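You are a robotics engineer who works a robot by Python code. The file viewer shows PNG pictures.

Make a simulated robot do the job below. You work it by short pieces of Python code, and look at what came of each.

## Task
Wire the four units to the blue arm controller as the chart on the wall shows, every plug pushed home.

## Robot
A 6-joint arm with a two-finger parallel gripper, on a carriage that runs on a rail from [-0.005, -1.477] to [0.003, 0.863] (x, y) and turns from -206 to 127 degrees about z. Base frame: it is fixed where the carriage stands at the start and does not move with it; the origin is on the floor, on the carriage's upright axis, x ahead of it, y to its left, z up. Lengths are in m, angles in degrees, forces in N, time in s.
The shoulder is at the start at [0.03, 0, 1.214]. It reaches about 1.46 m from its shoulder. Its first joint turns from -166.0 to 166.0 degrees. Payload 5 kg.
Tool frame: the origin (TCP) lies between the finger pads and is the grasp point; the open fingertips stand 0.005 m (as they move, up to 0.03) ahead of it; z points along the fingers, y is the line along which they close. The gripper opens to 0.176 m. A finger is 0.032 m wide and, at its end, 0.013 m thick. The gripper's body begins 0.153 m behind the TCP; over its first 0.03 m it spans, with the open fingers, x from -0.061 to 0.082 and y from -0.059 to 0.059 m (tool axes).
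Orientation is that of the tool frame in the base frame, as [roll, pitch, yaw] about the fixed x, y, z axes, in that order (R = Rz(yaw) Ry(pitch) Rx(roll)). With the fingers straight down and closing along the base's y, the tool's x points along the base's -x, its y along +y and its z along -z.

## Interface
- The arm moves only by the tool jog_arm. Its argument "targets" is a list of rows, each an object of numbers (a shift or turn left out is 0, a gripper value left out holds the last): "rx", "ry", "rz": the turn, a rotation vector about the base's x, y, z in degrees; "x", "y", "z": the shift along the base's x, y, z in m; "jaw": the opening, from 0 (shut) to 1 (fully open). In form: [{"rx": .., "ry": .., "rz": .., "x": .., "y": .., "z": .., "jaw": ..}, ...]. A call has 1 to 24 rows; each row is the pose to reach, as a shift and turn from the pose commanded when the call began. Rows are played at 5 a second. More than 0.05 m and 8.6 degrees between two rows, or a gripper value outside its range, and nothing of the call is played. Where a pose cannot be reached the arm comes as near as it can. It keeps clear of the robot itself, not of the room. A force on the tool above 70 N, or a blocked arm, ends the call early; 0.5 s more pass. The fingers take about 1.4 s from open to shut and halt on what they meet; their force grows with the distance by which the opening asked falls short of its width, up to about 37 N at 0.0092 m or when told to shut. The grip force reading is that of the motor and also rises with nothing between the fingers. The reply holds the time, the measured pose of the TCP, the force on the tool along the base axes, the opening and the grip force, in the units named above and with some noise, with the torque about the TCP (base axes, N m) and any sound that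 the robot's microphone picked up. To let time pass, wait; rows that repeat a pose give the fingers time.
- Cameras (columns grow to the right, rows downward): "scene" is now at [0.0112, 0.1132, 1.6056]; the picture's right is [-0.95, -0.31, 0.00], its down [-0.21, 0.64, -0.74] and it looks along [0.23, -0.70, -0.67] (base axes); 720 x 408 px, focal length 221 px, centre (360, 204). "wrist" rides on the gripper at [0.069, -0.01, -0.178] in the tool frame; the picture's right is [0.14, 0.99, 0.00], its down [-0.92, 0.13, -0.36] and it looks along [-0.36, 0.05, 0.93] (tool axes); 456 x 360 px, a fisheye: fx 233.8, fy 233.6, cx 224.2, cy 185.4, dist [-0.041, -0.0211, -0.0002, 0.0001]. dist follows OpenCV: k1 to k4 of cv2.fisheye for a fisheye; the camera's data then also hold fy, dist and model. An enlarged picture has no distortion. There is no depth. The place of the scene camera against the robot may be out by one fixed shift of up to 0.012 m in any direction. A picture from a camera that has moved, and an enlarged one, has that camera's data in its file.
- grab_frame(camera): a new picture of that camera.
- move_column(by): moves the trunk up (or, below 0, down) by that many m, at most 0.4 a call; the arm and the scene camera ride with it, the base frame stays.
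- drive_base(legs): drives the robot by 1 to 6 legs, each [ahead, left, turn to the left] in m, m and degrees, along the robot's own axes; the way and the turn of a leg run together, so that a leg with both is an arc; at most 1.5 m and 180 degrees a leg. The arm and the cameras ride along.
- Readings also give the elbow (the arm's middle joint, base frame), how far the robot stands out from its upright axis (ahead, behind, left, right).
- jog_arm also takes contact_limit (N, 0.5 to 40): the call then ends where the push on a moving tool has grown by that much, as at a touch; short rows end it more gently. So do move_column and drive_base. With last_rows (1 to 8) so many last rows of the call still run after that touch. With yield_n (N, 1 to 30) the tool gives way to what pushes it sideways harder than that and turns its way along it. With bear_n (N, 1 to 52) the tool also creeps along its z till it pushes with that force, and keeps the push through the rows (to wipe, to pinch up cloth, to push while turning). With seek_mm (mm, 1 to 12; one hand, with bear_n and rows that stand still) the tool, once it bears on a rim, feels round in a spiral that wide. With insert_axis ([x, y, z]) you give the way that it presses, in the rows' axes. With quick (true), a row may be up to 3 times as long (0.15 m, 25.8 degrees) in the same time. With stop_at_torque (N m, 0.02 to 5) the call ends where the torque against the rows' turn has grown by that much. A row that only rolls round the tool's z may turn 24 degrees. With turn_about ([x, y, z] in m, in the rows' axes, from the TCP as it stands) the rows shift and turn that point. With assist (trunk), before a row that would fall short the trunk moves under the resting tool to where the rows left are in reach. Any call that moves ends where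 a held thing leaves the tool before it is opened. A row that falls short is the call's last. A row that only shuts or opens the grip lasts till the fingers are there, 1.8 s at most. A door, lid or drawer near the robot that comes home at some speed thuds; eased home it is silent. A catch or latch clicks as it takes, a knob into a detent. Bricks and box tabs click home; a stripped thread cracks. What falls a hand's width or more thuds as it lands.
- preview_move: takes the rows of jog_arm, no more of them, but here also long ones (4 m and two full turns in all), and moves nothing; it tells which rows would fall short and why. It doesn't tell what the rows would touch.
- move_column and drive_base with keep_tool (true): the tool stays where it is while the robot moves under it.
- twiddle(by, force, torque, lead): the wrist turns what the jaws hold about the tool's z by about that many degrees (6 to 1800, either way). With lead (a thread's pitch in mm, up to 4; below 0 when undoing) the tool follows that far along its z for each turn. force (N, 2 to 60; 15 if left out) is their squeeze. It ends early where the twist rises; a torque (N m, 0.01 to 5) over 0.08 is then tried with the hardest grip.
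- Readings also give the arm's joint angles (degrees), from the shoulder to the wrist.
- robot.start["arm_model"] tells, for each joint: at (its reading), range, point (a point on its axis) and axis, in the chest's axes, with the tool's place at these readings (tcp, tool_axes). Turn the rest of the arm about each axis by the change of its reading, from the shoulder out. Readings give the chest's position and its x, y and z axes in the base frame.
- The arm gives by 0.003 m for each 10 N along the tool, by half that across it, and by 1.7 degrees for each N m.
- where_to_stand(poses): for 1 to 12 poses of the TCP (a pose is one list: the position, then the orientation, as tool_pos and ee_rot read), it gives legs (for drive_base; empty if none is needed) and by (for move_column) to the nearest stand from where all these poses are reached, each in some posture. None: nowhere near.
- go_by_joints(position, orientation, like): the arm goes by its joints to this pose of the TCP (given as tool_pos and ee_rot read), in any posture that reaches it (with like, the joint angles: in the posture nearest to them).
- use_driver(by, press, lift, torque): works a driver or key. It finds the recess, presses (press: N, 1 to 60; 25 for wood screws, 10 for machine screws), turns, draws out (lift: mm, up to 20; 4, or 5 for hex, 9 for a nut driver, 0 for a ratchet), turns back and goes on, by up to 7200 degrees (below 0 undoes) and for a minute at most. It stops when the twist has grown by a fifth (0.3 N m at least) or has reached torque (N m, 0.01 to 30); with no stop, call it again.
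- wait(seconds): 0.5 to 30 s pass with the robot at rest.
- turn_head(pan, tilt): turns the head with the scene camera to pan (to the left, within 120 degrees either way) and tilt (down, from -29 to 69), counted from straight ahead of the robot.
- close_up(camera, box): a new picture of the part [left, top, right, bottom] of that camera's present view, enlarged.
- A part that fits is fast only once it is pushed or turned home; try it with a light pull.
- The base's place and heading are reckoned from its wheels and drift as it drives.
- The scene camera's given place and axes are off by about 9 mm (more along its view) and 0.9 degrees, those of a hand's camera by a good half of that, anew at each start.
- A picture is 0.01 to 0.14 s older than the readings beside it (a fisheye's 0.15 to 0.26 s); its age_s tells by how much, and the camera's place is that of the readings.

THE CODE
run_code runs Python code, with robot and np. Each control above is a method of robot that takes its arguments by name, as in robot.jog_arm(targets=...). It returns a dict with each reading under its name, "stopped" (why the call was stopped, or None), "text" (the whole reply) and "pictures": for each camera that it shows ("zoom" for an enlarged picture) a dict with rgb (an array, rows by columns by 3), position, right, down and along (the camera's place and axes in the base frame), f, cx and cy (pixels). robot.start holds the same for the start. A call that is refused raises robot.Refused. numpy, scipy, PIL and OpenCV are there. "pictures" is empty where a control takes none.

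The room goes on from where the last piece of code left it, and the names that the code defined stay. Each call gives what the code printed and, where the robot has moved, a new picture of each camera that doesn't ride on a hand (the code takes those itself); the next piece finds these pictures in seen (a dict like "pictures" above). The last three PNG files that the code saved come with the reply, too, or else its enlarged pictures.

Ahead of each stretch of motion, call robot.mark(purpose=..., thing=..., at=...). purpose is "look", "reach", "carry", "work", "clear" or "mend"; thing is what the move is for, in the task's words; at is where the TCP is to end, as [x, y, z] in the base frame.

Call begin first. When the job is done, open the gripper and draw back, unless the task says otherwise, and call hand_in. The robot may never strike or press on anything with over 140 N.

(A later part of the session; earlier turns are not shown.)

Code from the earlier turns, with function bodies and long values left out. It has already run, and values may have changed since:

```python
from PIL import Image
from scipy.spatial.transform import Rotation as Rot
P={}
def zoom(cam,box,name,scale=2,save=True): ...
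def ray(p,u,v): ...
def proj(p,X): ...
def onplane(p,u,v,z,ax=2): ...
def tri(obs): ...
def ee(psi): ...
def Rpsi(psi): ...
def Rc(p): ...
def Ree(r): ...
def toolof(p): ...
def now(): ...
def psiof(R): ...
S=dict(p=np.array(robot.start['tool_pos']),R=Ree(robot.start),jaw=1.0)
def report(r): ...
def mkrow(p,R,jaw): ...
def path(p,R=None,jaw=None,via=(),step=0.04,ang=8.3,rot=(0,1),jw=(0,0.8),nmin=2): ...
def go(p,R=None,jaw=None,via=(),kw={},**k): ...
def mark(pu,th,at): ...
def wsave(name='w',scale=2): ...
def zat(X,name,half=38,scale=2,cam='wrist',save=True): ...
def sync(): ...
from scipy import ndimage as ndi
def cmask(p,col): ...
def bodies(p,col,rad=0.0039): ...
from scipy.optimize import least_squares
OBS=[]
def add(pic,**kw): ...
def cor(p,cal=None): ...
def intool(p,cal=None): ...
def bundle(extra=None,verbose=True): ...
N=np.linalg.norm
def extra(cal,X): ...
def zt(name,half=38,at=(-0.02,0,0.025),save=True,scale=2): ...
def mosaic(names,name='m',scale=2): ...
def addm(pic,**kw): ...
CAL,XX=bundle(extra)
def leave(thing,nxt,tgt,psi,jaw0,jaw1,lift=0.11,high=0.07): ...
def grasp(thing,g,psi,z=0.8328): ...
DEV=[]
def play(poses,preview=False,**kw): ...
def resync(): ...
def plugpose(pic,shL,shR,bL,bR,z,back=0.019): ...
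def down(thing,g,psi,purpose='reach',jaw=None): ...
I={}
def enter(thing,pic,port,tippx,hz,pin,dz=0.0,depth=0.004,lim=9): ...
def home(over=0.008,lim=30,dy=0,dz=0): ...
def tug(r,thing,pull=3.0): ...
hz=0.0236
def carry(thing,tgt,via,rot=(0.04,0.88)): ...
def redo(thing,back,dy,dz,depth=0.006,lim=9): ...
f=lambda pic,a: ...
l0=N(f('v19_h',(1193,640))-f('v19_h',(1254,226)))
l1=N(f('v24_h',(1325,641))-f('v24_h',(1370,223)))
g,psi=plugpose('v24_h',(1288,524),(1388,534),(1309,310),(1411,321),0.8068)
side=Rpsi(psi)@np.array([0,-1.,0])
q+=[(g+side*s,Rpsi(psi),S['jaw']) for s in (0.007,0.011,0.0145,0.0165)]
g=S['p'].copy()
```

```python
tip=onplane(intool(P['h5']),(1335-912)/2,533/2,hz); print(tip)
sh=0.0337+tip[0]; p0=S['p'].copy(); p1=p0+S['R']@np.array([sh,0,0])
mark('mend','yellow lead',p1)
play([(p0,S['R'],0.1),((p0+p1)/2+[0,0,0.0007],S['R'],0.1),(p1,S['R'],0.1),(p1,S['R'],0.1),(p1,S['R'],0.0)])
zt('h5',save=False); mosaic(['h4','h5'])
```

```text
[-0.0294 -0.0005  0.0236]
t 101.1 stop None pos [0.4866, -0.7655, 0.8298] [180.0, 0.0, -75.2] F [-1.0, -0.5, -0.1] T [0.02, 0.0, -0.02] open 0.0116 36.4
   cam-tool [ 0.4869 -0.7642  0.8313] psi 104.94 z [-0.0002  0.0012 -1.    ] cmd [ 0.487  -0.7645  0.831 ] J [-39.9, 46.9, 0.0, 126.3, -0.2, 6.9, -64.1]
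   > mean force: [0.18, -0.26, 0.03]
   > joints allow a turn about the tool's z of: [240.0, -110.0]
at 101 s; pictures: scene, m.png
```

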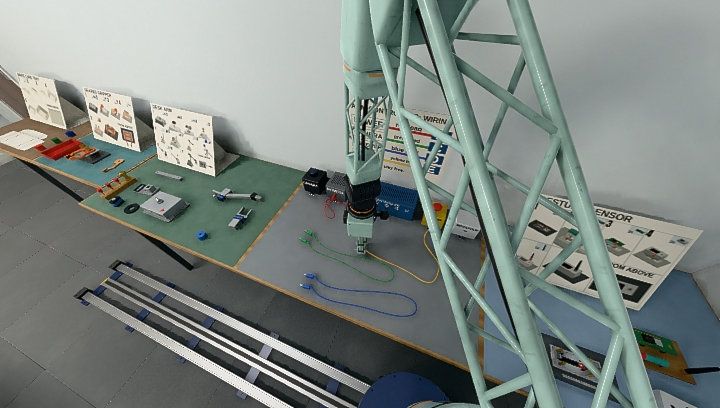

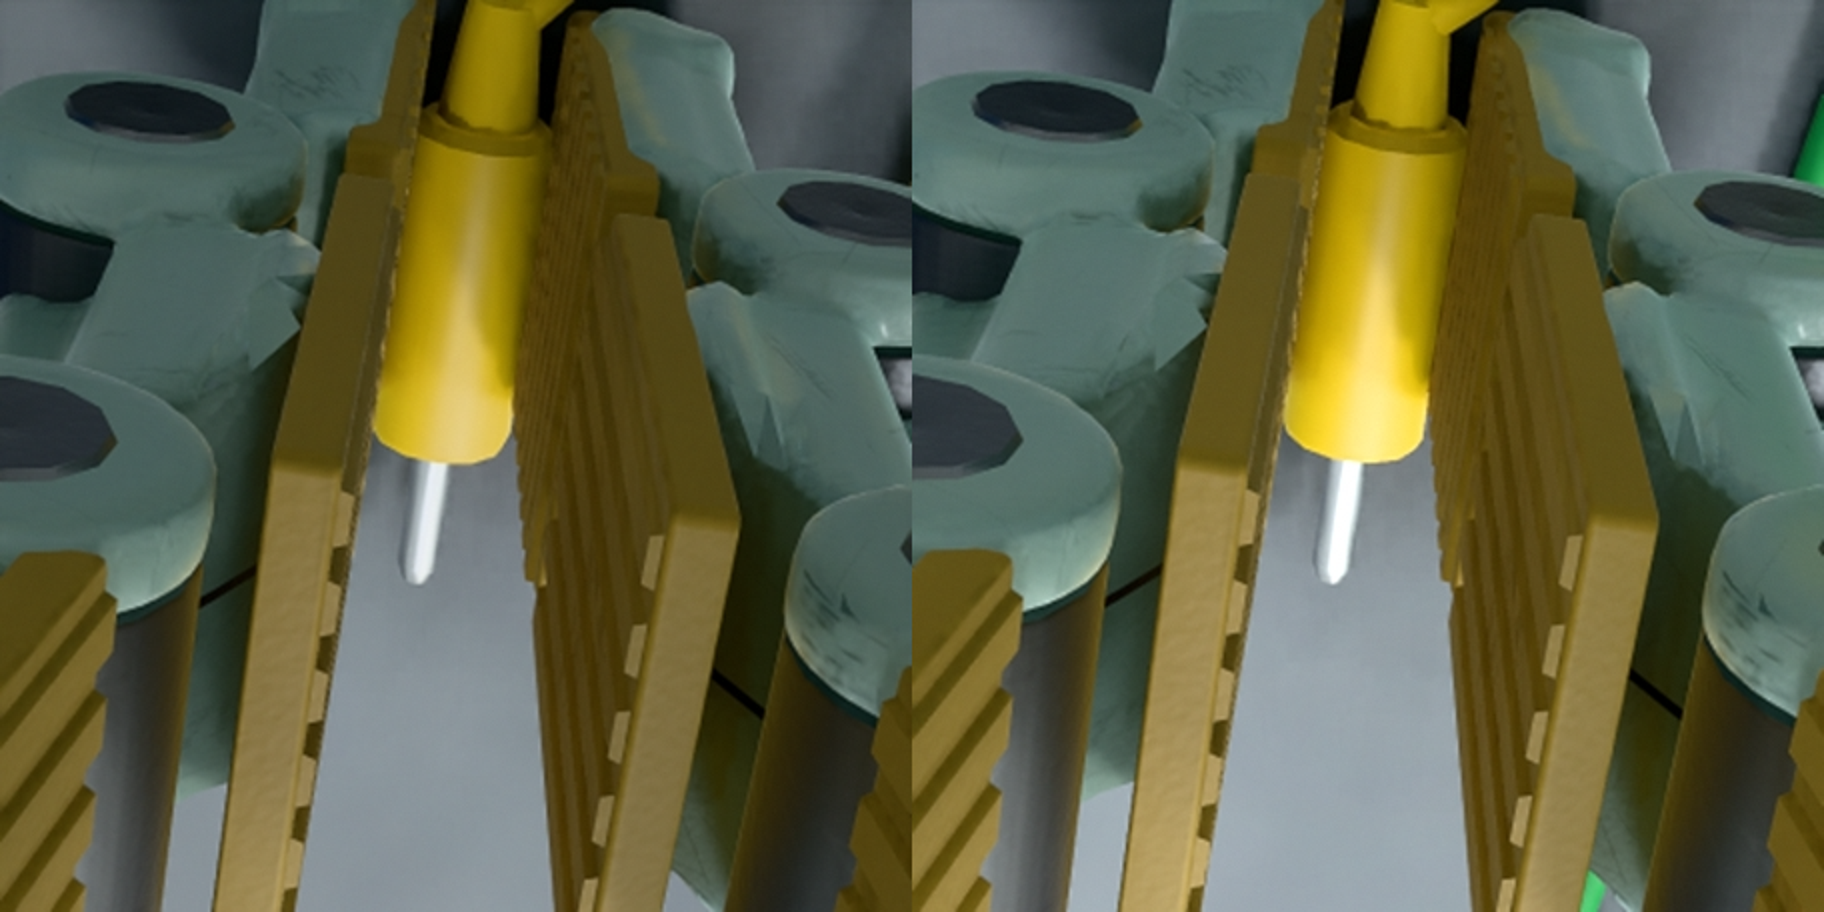

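```python
tgt=np.array([0.6973-0.0342-0.008,-0.8455,0.8650])
carry('yellow lead',tgt,[tgt+[-0.09,0.01,0.03]])
zt('v26_h',half=22,at=(-0.03,0,0.025),save=False)
zat([0.6975,-0.735,0.84],'v26_BC',half=40,save=False); zat([0.6975,-0.99,0.84],'v26_ST',half=30,save=False); zt('h5c',save=False)
mosaic(['h5c','v26_h','v26_ST','v26_BC']); wsave('v26')
```

```text
t 105.3 stop None pos [0.6549, -0.8449, 0.8639] [-180.0, 0.2, -179.9] F [-0.1, 0.1, -0.4] T [0.01, 0.04, 0.01] open 0.0116 36.3
   cam-tool [ 0.6561 -0.8454  0.8651] psi 0.24 z [ 0.0061 -0.0021 -1.    ] cmd [ 0.6551 -0.8455  0.865 ] J [-25.8, 46.7, 0.0, 114.1, -0.4, 19.1, 26.8]
   > joints allow a turn about the tool's z of: [140.0, -200.0]
at 105 s; pictures: scene, m.png, v26.png
```

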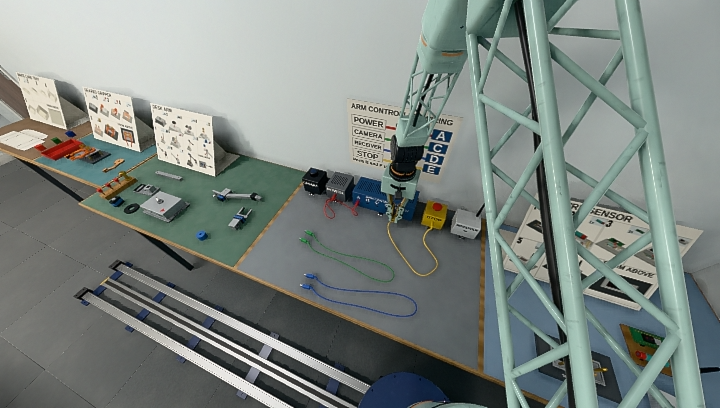

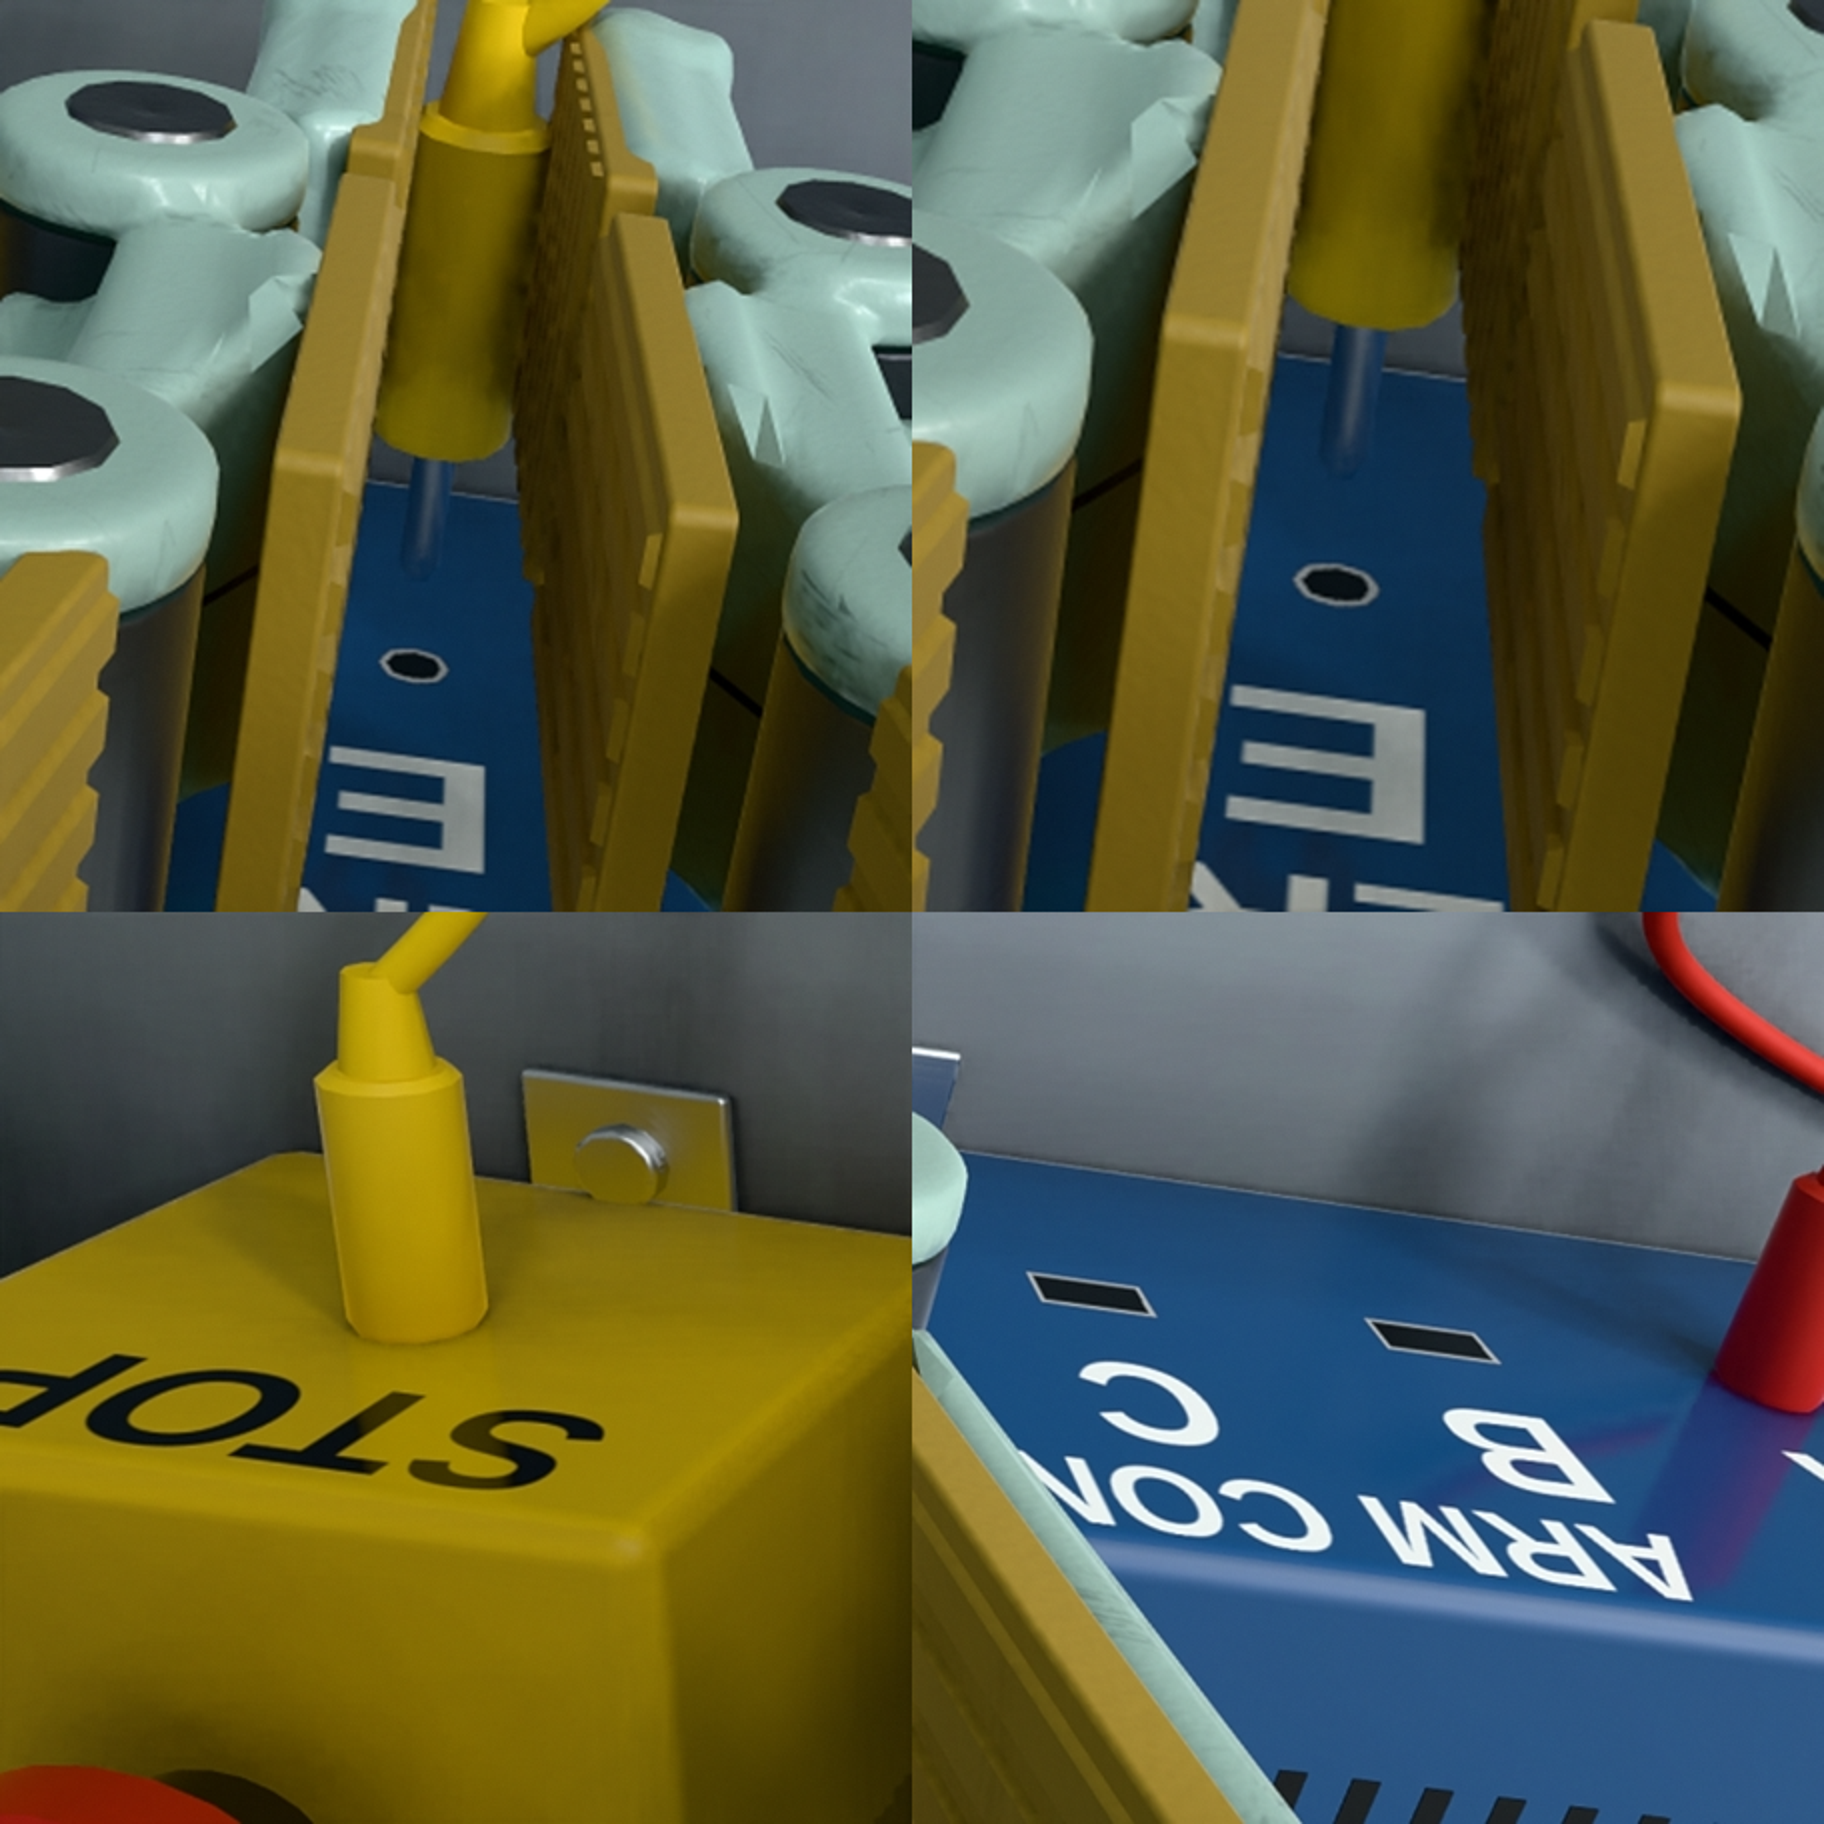

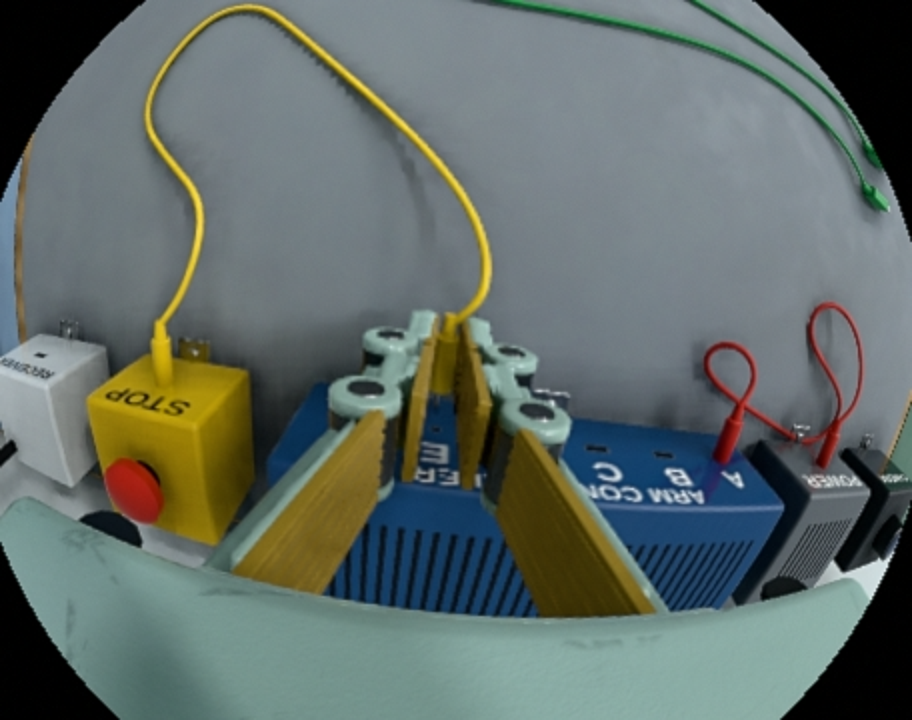

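```python
zat([0.696,-1.134,0.84],'v26_RC',half=16)
def portpx(pic,guess,rad=60):
    """centre of the dark opening near guess (2x px)"""
    im=P[pic]['rgb'].astype(float).max(2); u,v=int((guess[0]%912)/2),int((guess[1]%912)/2)
    w=im[max(0,v-6):v+7,max(0,u-6):u+7]; dv,du=np.unravel_index(np.argmin(ndi.uniform_filter(w,3)),w.shape); v=max(0,v-6)+dv;u=max(0,u-6)+du
    l,n=ndi.label(im<im[v,u]+25); vv,uu=np.nonzero(l==l[v,u]); return (uu.mean()+.5)*2,(vv.mean()+.5)*2,len(uu)
for pic,g_ in [('v26_h',(1336,585)),('v26_BC',(1091.5,1294.5)),('v26_BC',(1432.5,1340.5)),('v22_RC',(528,477)),('v22_F',(1748,489.5)),('v22_F',(974.5,386))]: print(pic,np.array(g_)%912,portpx(pic,g_))
```

```text
v26_h [424 585] (np.float64(424.764367816092), np.float64(585.0229885057471), 348)
v26_BC [179.5 382.5] (np.float64(178.40286298568506), np.float64(382.2597137014315), 489)
v26_BC [520.5 428.5] (np.float64(519.3451143451143), np.float64(428.85446985446987), 481)
v22_RC [528 477] (np.float64(528.5151515151515), np.float64(477.6247086247086), 858)
v22_F [836.  489.5] (np.float64(834.7073170731708), np.float64(489.7317073170732), 123)
v22_F [ 62.5 386. ] (np.float64(62.21739130434783), np.float64(385.95652173913044), 23)
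at 105 s; pictures: v26_RC.png
```

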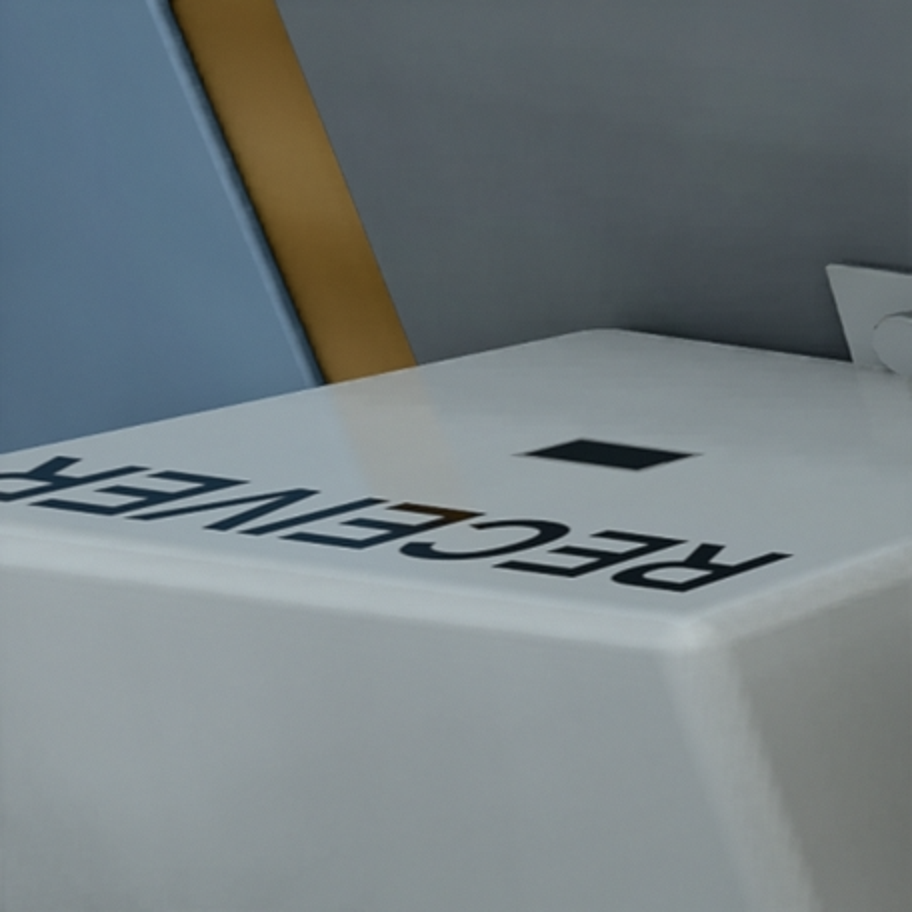

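```python
LO=[]
def lo(pic,**kw):
    for k,(u,v) in kw.items(): LO.append((pic.split('_')[0],k,*ray(intool(P[pic]),(u%912)/2,(v%912)/2)))
for pic,k,u,v in OBS:
    if pic.startswith('v5') and k[0].isupper(): lo(pic,**{k:(2*u,2*v)})
lo('v22_RC',RC=(528.3,477.3)); lo('v22_F',F=(974.3,386),E=(1173,412.5),D=(1368,439),C=(1559.5,464.5),B=(1747,489.6)); lo('v22_h',ST=(436,418))
lo('v26_h',E=(1336.5,585)); lo('v26_BC',C=(1091,1294.4),B=(1432,1340.7)); lo('v26_RC',RC=portpx('v26_RC',(609,454))[:2])
def linefit():
    views=sorted({o[0] for o in LO}); free=sorted({o[1] for o in LO if len(o[1])>1}); s0=dict(RC=-0.465,ST=-0.336,PW=0.116,CAM=0.245)
    def sv(z,k): return -0.044*'ABCDEF'.index(k) if len(k)==1 else z[free.index(k)]
    def f(z):
        V=z[len(free):].reshape(-1,5); e=[]
        for v,k,o,d in LO:
            x0,y0,z0,a,b=V[views.index(v)]; y=y0+sv(z,k); e.append(np.cross(np.array([x0+a*y,y,z0+b*y])-o,d)/0.0001)
        return np.r_[np.ravel(e),V[:,4]/0.004]
    z=[s0[k] for k in free]
    for v in views:
        _,k,o,d=[q for q in LO if q[0]==v][0]; X=o+d*(0.0236-o[2])/d[2]; z+=[X[0],X[1]-sv(z,k),0.0236,0,0]
    s=least_squares(f,z,x_scale=1e-3); sd=np.sqrt(np.diag(np.linalg.pinv(s.jac.T@s.jac)))
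    print(dict(zip(free,s.x.round(4))),'rms',np.sqrt((s.fun**2).mean()))
    out={}
    for i,v in enumerate(views): j=len(free)+5*i; out[v]=s.x[j:j+5]; print(v,s.x[j:j+5],'sd z',round(sd[j+2],5))
    return out
LF=linefit()
```

```text
{'CAM': np.float64(0.2438), 'PW': np.float64(0.1146), 'RC': np.float64(-0.4642), 'ST': np.float64(-0.3346)} rms 0.1773446436939399
v22 [-0.0301  0.3343  0.0248 -0.0024  0.0007] sd z 0.00095
v26 [-0.0433  0.1766  0.0255 -0.0074 -0.0017] sd z 0.00032
v5 [-0.0558 -0.0015  0.0221 -0.0019 -0.0007] sd z 0.00038
at 105 s; pictures: none, as the robot has not moved
```

```python
def enter(thing,pic,port,tippx,hz,pin,dz=0.0,depth=0.004,lim=9,yaw=0.0):
    q=intool(P[pic]); f=lambda a,z:onplane(q,(a[0]%912)/2,(a[1]%912)/2,z)
    a,b=f(port,hz-dz),f(tippx,hz); gap=b[0]-a[0]; dy=a[1]-b[1]+np.radians(yaw)*b[0]; print('port',a,'tip',b,'gap',gap,'dy',dy)
    p0=S['p'].copy(); I['face']=p0+[gap,dy,dz]; I['home']=I['face']+[pin,0,0]; R=Rot.from_euler('z',yaw,degrees=True).as_matrix()@S['R']
    mark('work',thing,I['home'])
    n=int(np.ceil((gap+depth)/0.0025))
    return play([(p0+[(gap+depth)*i/n,dy,dz],R,0) for i in range(1,n+1)],contact_limit=lim)
r=enter('yellow lead','v26_h',(1336.5,585),(1341,479),0.0248,0.0138,dz=-0.0004,depth=0.005,yaw=-0.3)
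zt('v27_h',half=22,at=(-0.03,0,0.025),save=False)
if not r['stopped'] and abs(r['contact_force'][0])<5:
    r=home(lim=28)
    if 'snap' in r['text']: r=tug(r,'yellow lead')
zt('v28_h',half=22,at=(-0.03,0,0.025),save=False); mosaic(['v27_h','v28_h'])
zat([0.38,-0.58,0.807],'sc',half=62,cam='scene')
```

```text
port [-0.0431  0.0006  0.0252] tip [-0.0347 -0.0002  0.0248] gap 0.008401208449782926 dy 0.001005561018143882
t 106.9 stop None pos [0.6676, -0.8445, 0.8649] [-179.9, 0.1, 179.7] F [-3.8, 1.9, 0.0] T [0.0, 0.11, 0.06] open 0.0116 36.2
   cam-tool [ 0.6671 -0.8458  0.8641] psi -0.22 z [ 0.0041 -0.0021 -1.    ] cmd [ 0.6685 -0.8445  0.8646] J [-25.5, 47.1, 0.0, 112.5, -0.3, 20.2, 26.7]
   > joints allow a turn about the tool's z of: [140.0, -200.0]
t 108.5 stop None pos [0.6775, -0.8456, 0.8642] [-179.9, -0.8, 179.8] F [-23.8, 3.9, 4.0] T [0.12, 0.58, 0.08] open 0.0116 37.2
   cam-tool [ 0.6775 -0.8449  0.8642] psi -0.02 z [-0.0117 -0.0004 -0.9999] cmd [ 0.6853 -0.8445  0.8646] J [-24.9, 47.7, 0.0, 110.6, 0.9, 22.5, 24.8]
   > joints allow a turn about the tool's z of: [140.0, -200.0]
   > heard: snap
t 109.2 stop None pos [0.6762, -0.8453, 0.8641] [-180.0, 0.3, 179.6] F [0.9, 2.6, 0.2] T [0.1, 0.0, 0.11] open 0.0116 36.5
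   cam-tool [ 0.6773 -0.8451  0.8648] psi -0.20 z [ 0.0078 -0.0004 -1.    ] cmd [ 0.675  -0.8445  0.8646] J [-25.2, 47.4, 0.0, 111.6, -0.4, 20.7, 26.5]
   > joints allow a turn about the tool's z of: [140.0, -200.0]
at 109 s; pictures: scene, m.png, sc.png
```

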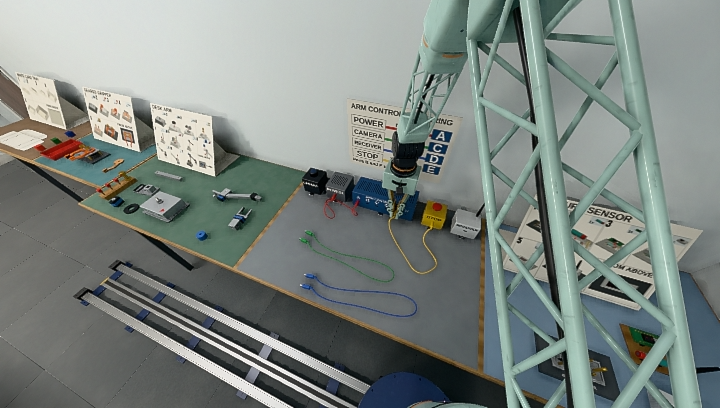

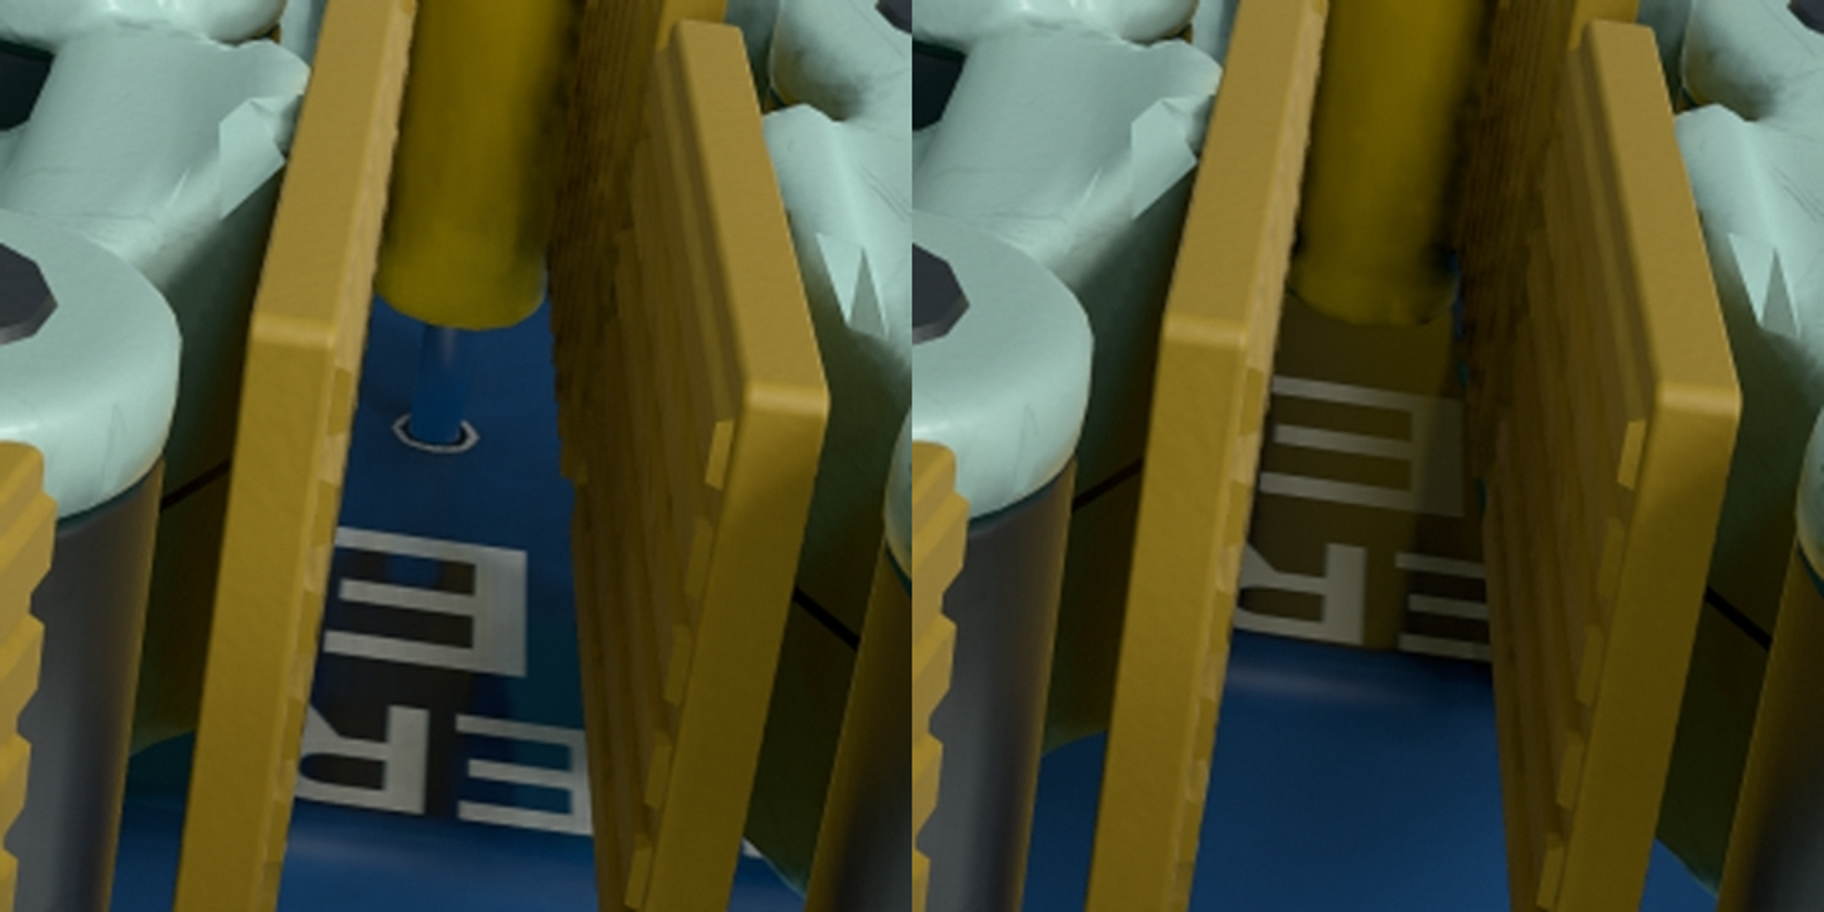

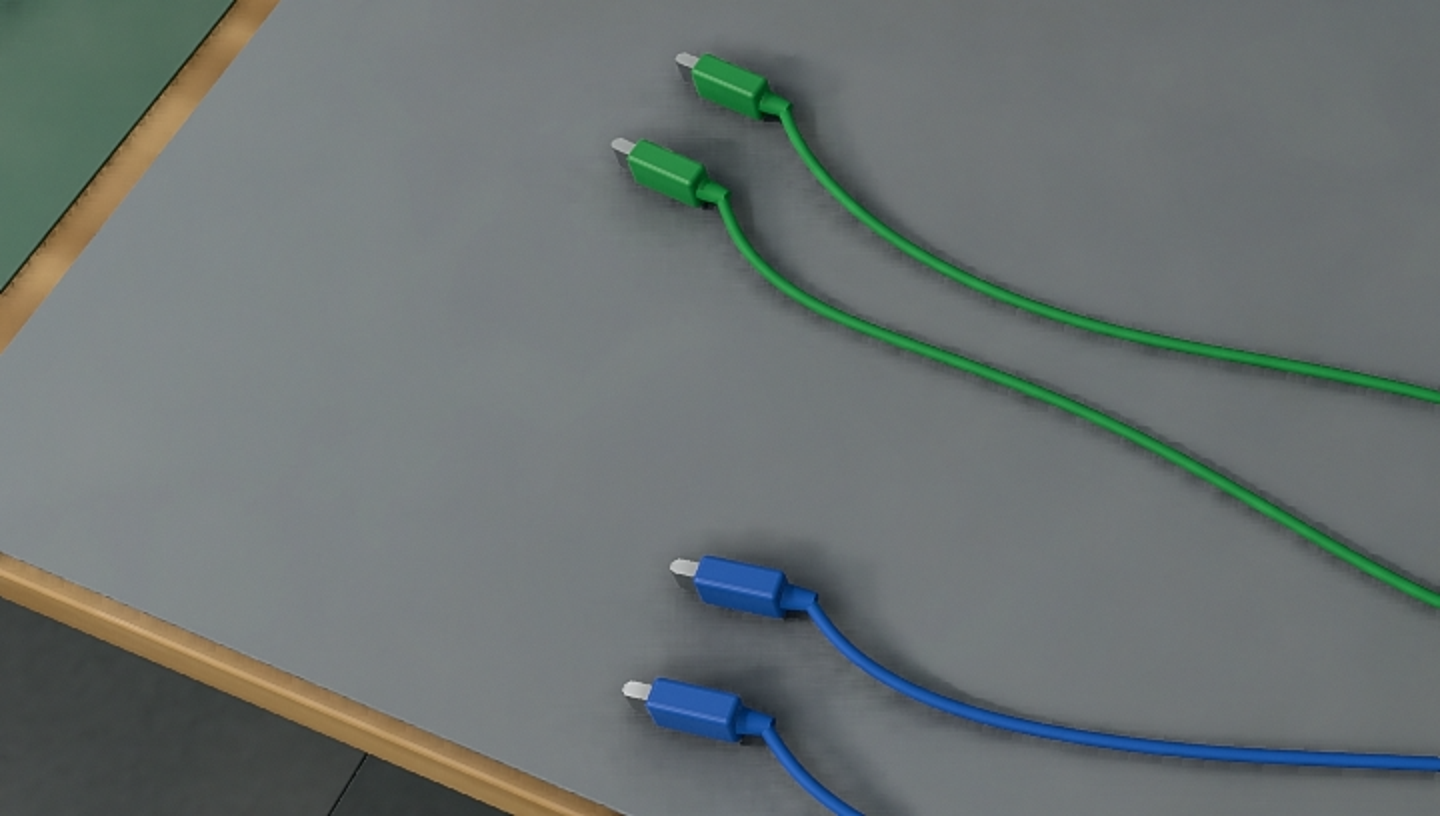

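```python
r=play([(S['p']+[-0.001,0,0],S['R'],0)])
if r['contact_force'][0]>2:
    DEV.clear()
    d=np.array([np.cos(np.radians(85.7)),np.sin(np.radians(85.7)),0]); side=np.array([d[1],-d[0],0])
    g=XX['g2t']-0.025*d+side*(0.014-0.0045-0.003); g[2]=0.866
    leave('yellow lead','green lead',g,85.7,0.025,0.028,lift=0.09,high=0.06)
    print(np.array(DEV))
    zt('v29_h',half=48,at=(-0.005,0.005,0.05),save=False); mosaic(['left','v29_h'])
```

```text
t 109.5 stop None pos [0.6762, -0.8453, 0.864] [180.0, 0.4, 179.7] F [5.5, 2.1, -3.2] T [-0.02, -0.06, 0.07] open 0.0116 36.6
   cam-tool [ 0.6772 -0.8451  0.8648] psi -0.24 z [ 0.0095 -0.0004 -1.    ] cmd [ 0.674  -0.8445  0.8646] J [-25.2, 47.4, 0.0, 111.7, -0.5, 20.5, 26.6]
   > joints allow a turn about the tool's z of: [140.0, -200.0]
t 111.2 stop None pos [0.6706, -0.8439, 0.884] [-179.7, 0.2, 179.7] F [0.3, 0.4, -0.8] T [0.0, 0.06, 0.01] open 0.0252 0.0
   cam-tool [ 0.6713 -0.845   0.8835] psi -0.25 z [ 0.0052 -0.0054 -1.    ] cmd [ 0.672  -0.8445  0.8846] J [-25.5, 45.7, 0.0, 112.0, -0.8, 22.2, 27.2]
   > joints allow a turn about the tool's z of: [140.0, -200.0]
t 114.2 stop None pos [0.4838, -0.532, 0.8651] [-179.9, 0.0, -94.4] F [0.5, 0.8, 0.7] T [-0.11, 0.03, 0.01] open 0.0286 0.1
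   cam-tool [ 0.4824 -0.5314  0.8665] psi 85.74 z [ 0.0027  0.0009 -1.    ] cmd [ 0.4864 -0.5322  0.866 ] J [-53.3, 49.8, 0.0, 103.8, -0.3, 26.5, -31.5]
   > joints allow a turn about the tool's z of: [200.0, -140.0]
[[-0.0011  0.0001 -0.0008 -0.3013 -0.198   0.1495]
 [-0.0033  0.0005 -0.0002 -0.0076 -0.0997 -0.1   ]]
at 114 s; pictures: scene, m.png
```

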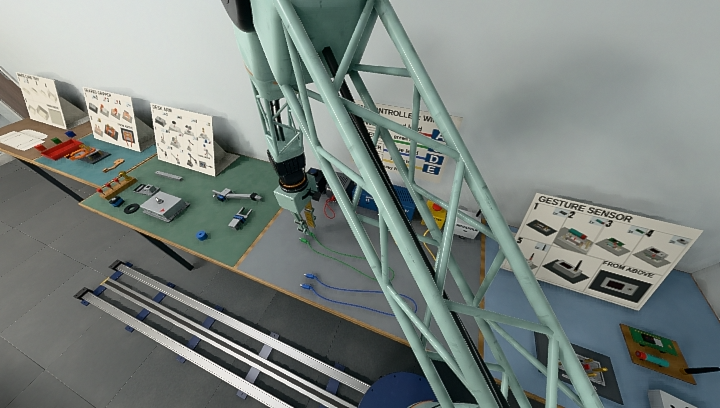

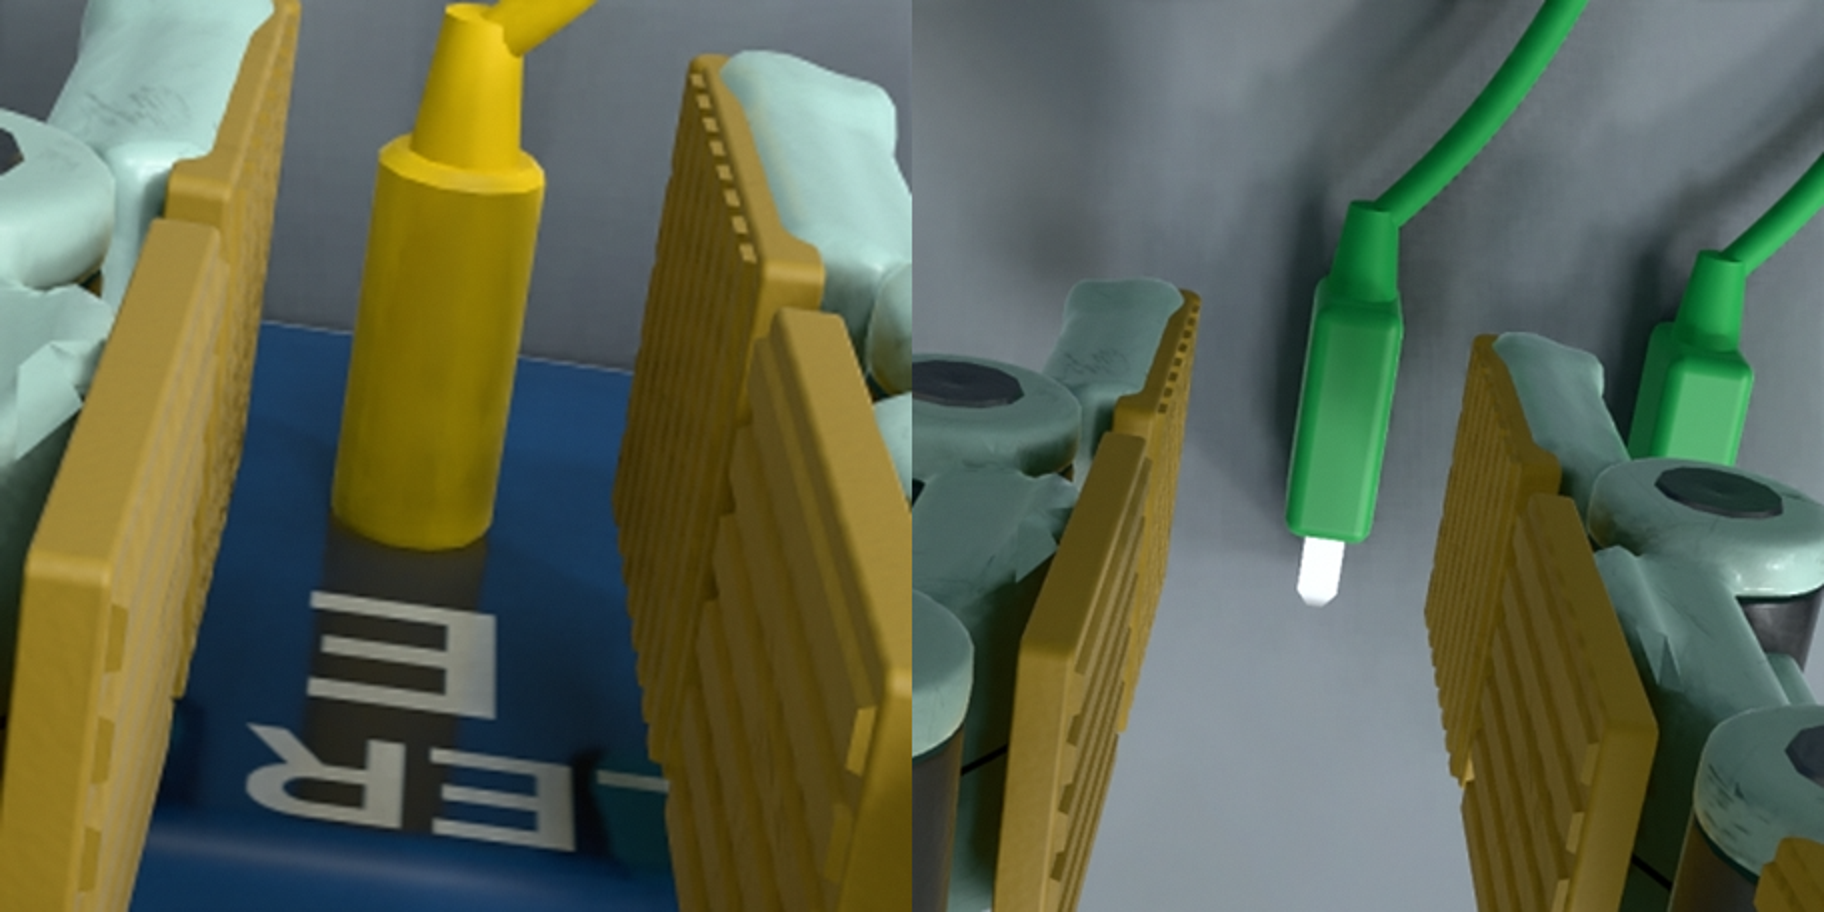

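```python
resync()
g,psi=plugpose('v29_h',(1287,530),(1370,539),(1316,322),(1403,331),0.8165,back=0.016)
def tipover(thing,g,psi,opening,zm=0.831,th=0.0095):
    R=Rpsi(psi); side=R@np.array([0,-1.,0]); c=np.array([g[0],g[1],zm])+side*(opening/2-th/2)
    pt=lambda s,h:c+side*s/1000+[0,0,h/1000]
    mark('reach',thing,pt(-3,9))
    q=path(pt(-3,9),R,via=[pt(-3,25)],step=0.012,rot=(0,0.5))
    mark('work',thing,pt(11,15))
    return play(q+[(pt(s,h),R,S['jaw']) for s,h in [(0,10.6),(3,12.6),(6,14.2),(9,15),(11,15)]])
tipover('green lead',g,psi,0.0286)
zt('v30_h',half=48,at=(-0.005,0.005,0.04)); zat([0.47,-0.56,0.81],'sc',half=30,cam='scene')
```

```text
resync [-0.0022  0.0003 -0.0005 -0.1544 -0.1489  0.0247]
shoulder [ 0.4822 -0.5164  0.8165] psi 86.13796970339911 len 0.025237532559134385 w 0.009758939696441996 0.009847452077898385 shift [-0.0031 -0.0004 -0.049 ]
t 116.1 stop None pos [0.5035, -0.535, 0.8468] [179.7, 0.3, -93.9] F [-0.6, -0.2, -0.3] T [0.01, 0.02, 0.0] open 0.0286 0.1
   cam-tool [ 0.5021 -0.5342  0.8457] psi 86.10 z [-0.0037  0.0083 -1.    ] cmd [ 0.5016 -0.5337  0.846 ] J [-51.9, 51.6, 0.0, 102.4, 0.9, 25.9, -34.4]
   > joints allow a turn about the tool's z of: [200.0, -140.0]
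at 116 s; pictures: scene, v30_h.png, sc.png
```

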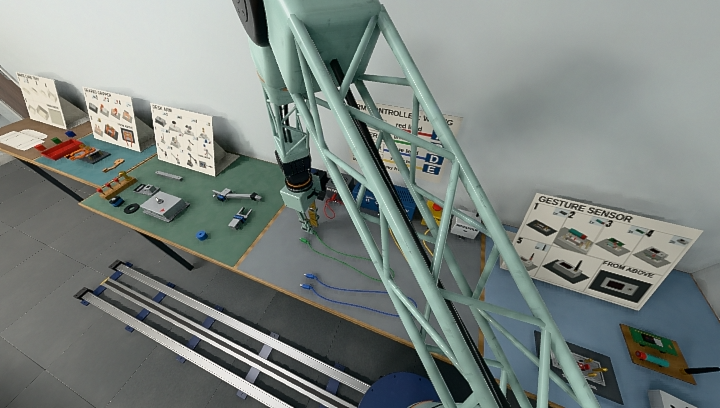

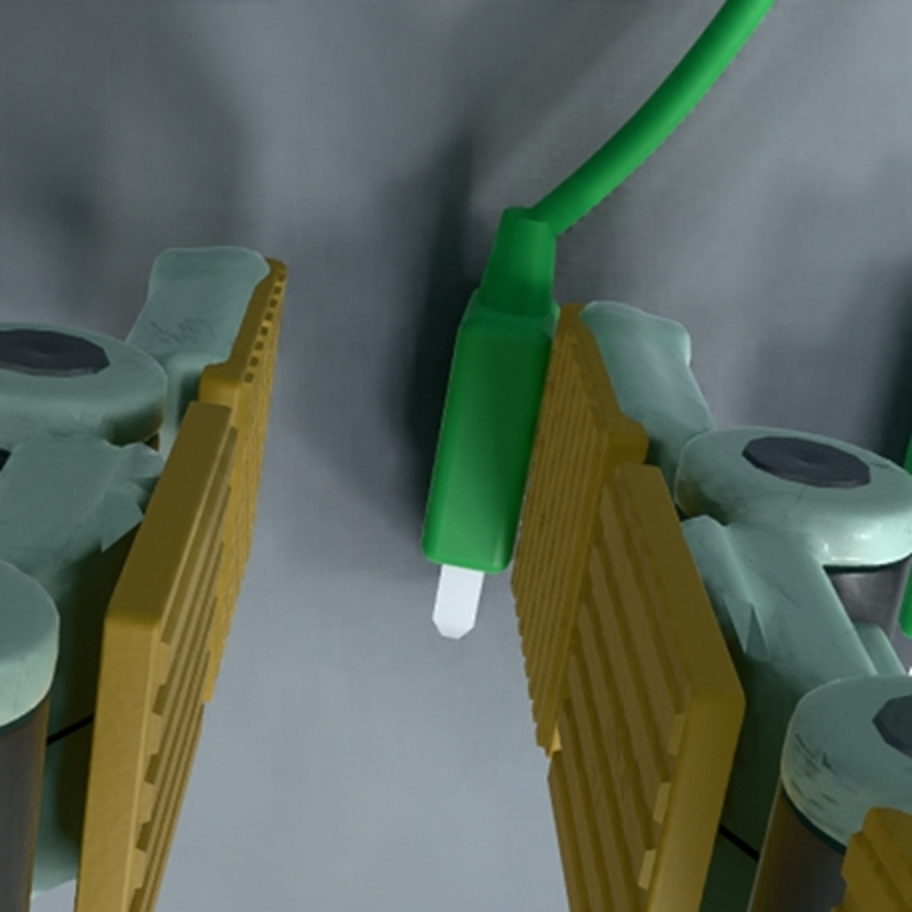

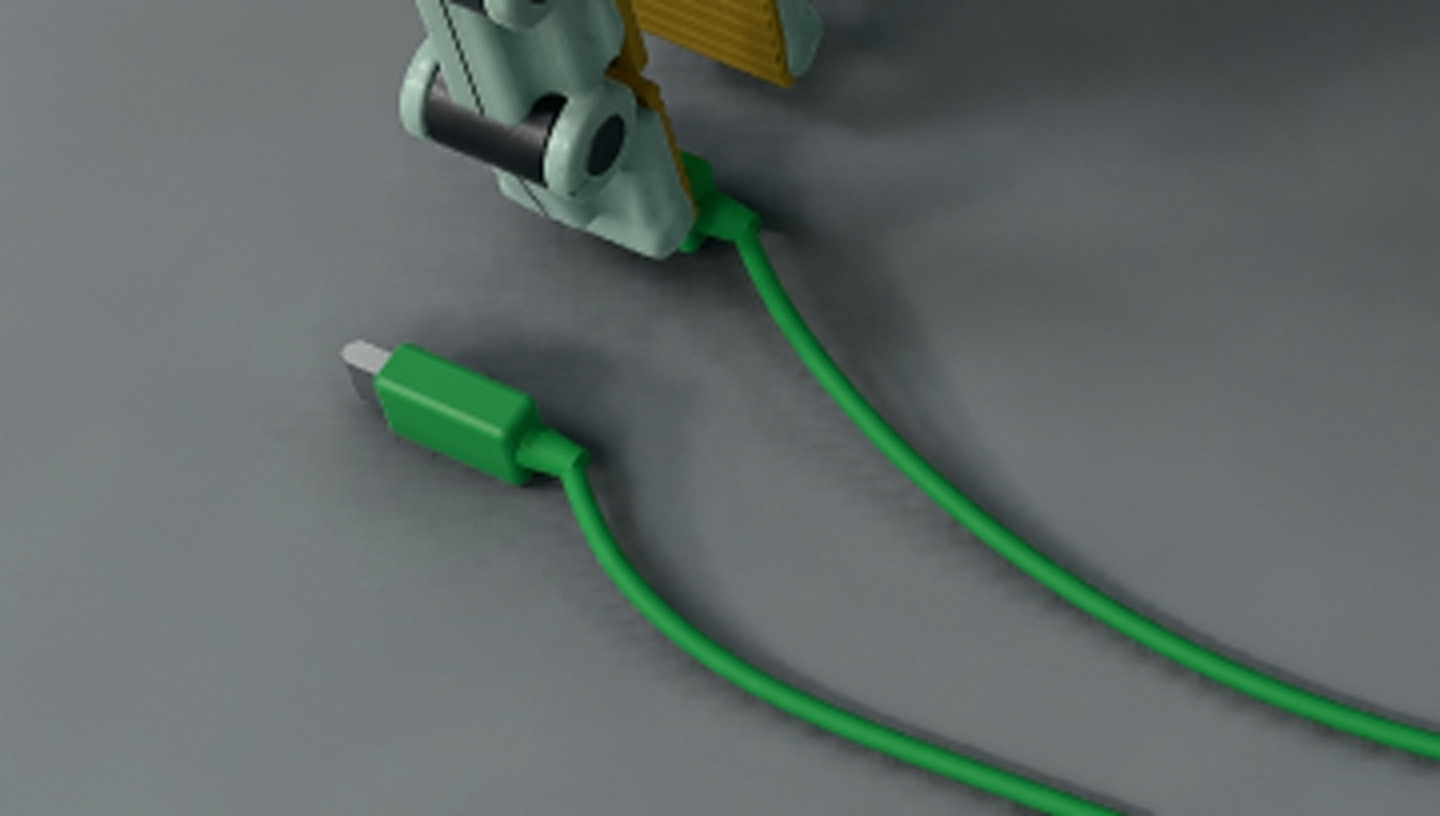

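```python
zt('v30_z',half=26,at=(-0.002,0.009,0.035),scale=3); zat([0.495,-0.545,0.81],'sc2',half=10,cam='scene',scale=3)
im=P['v30_z']['rgb'].astype(float); im=np.clip((im/255)**0.8*300,0,255).astype(np.uint8)
Image.fromarray(im[20:440,130:330]).resize((800,1680),Image.BICUBIC).save('e.png')
```

```text
at 116 s; pictures: v30_z.png, e.png
```

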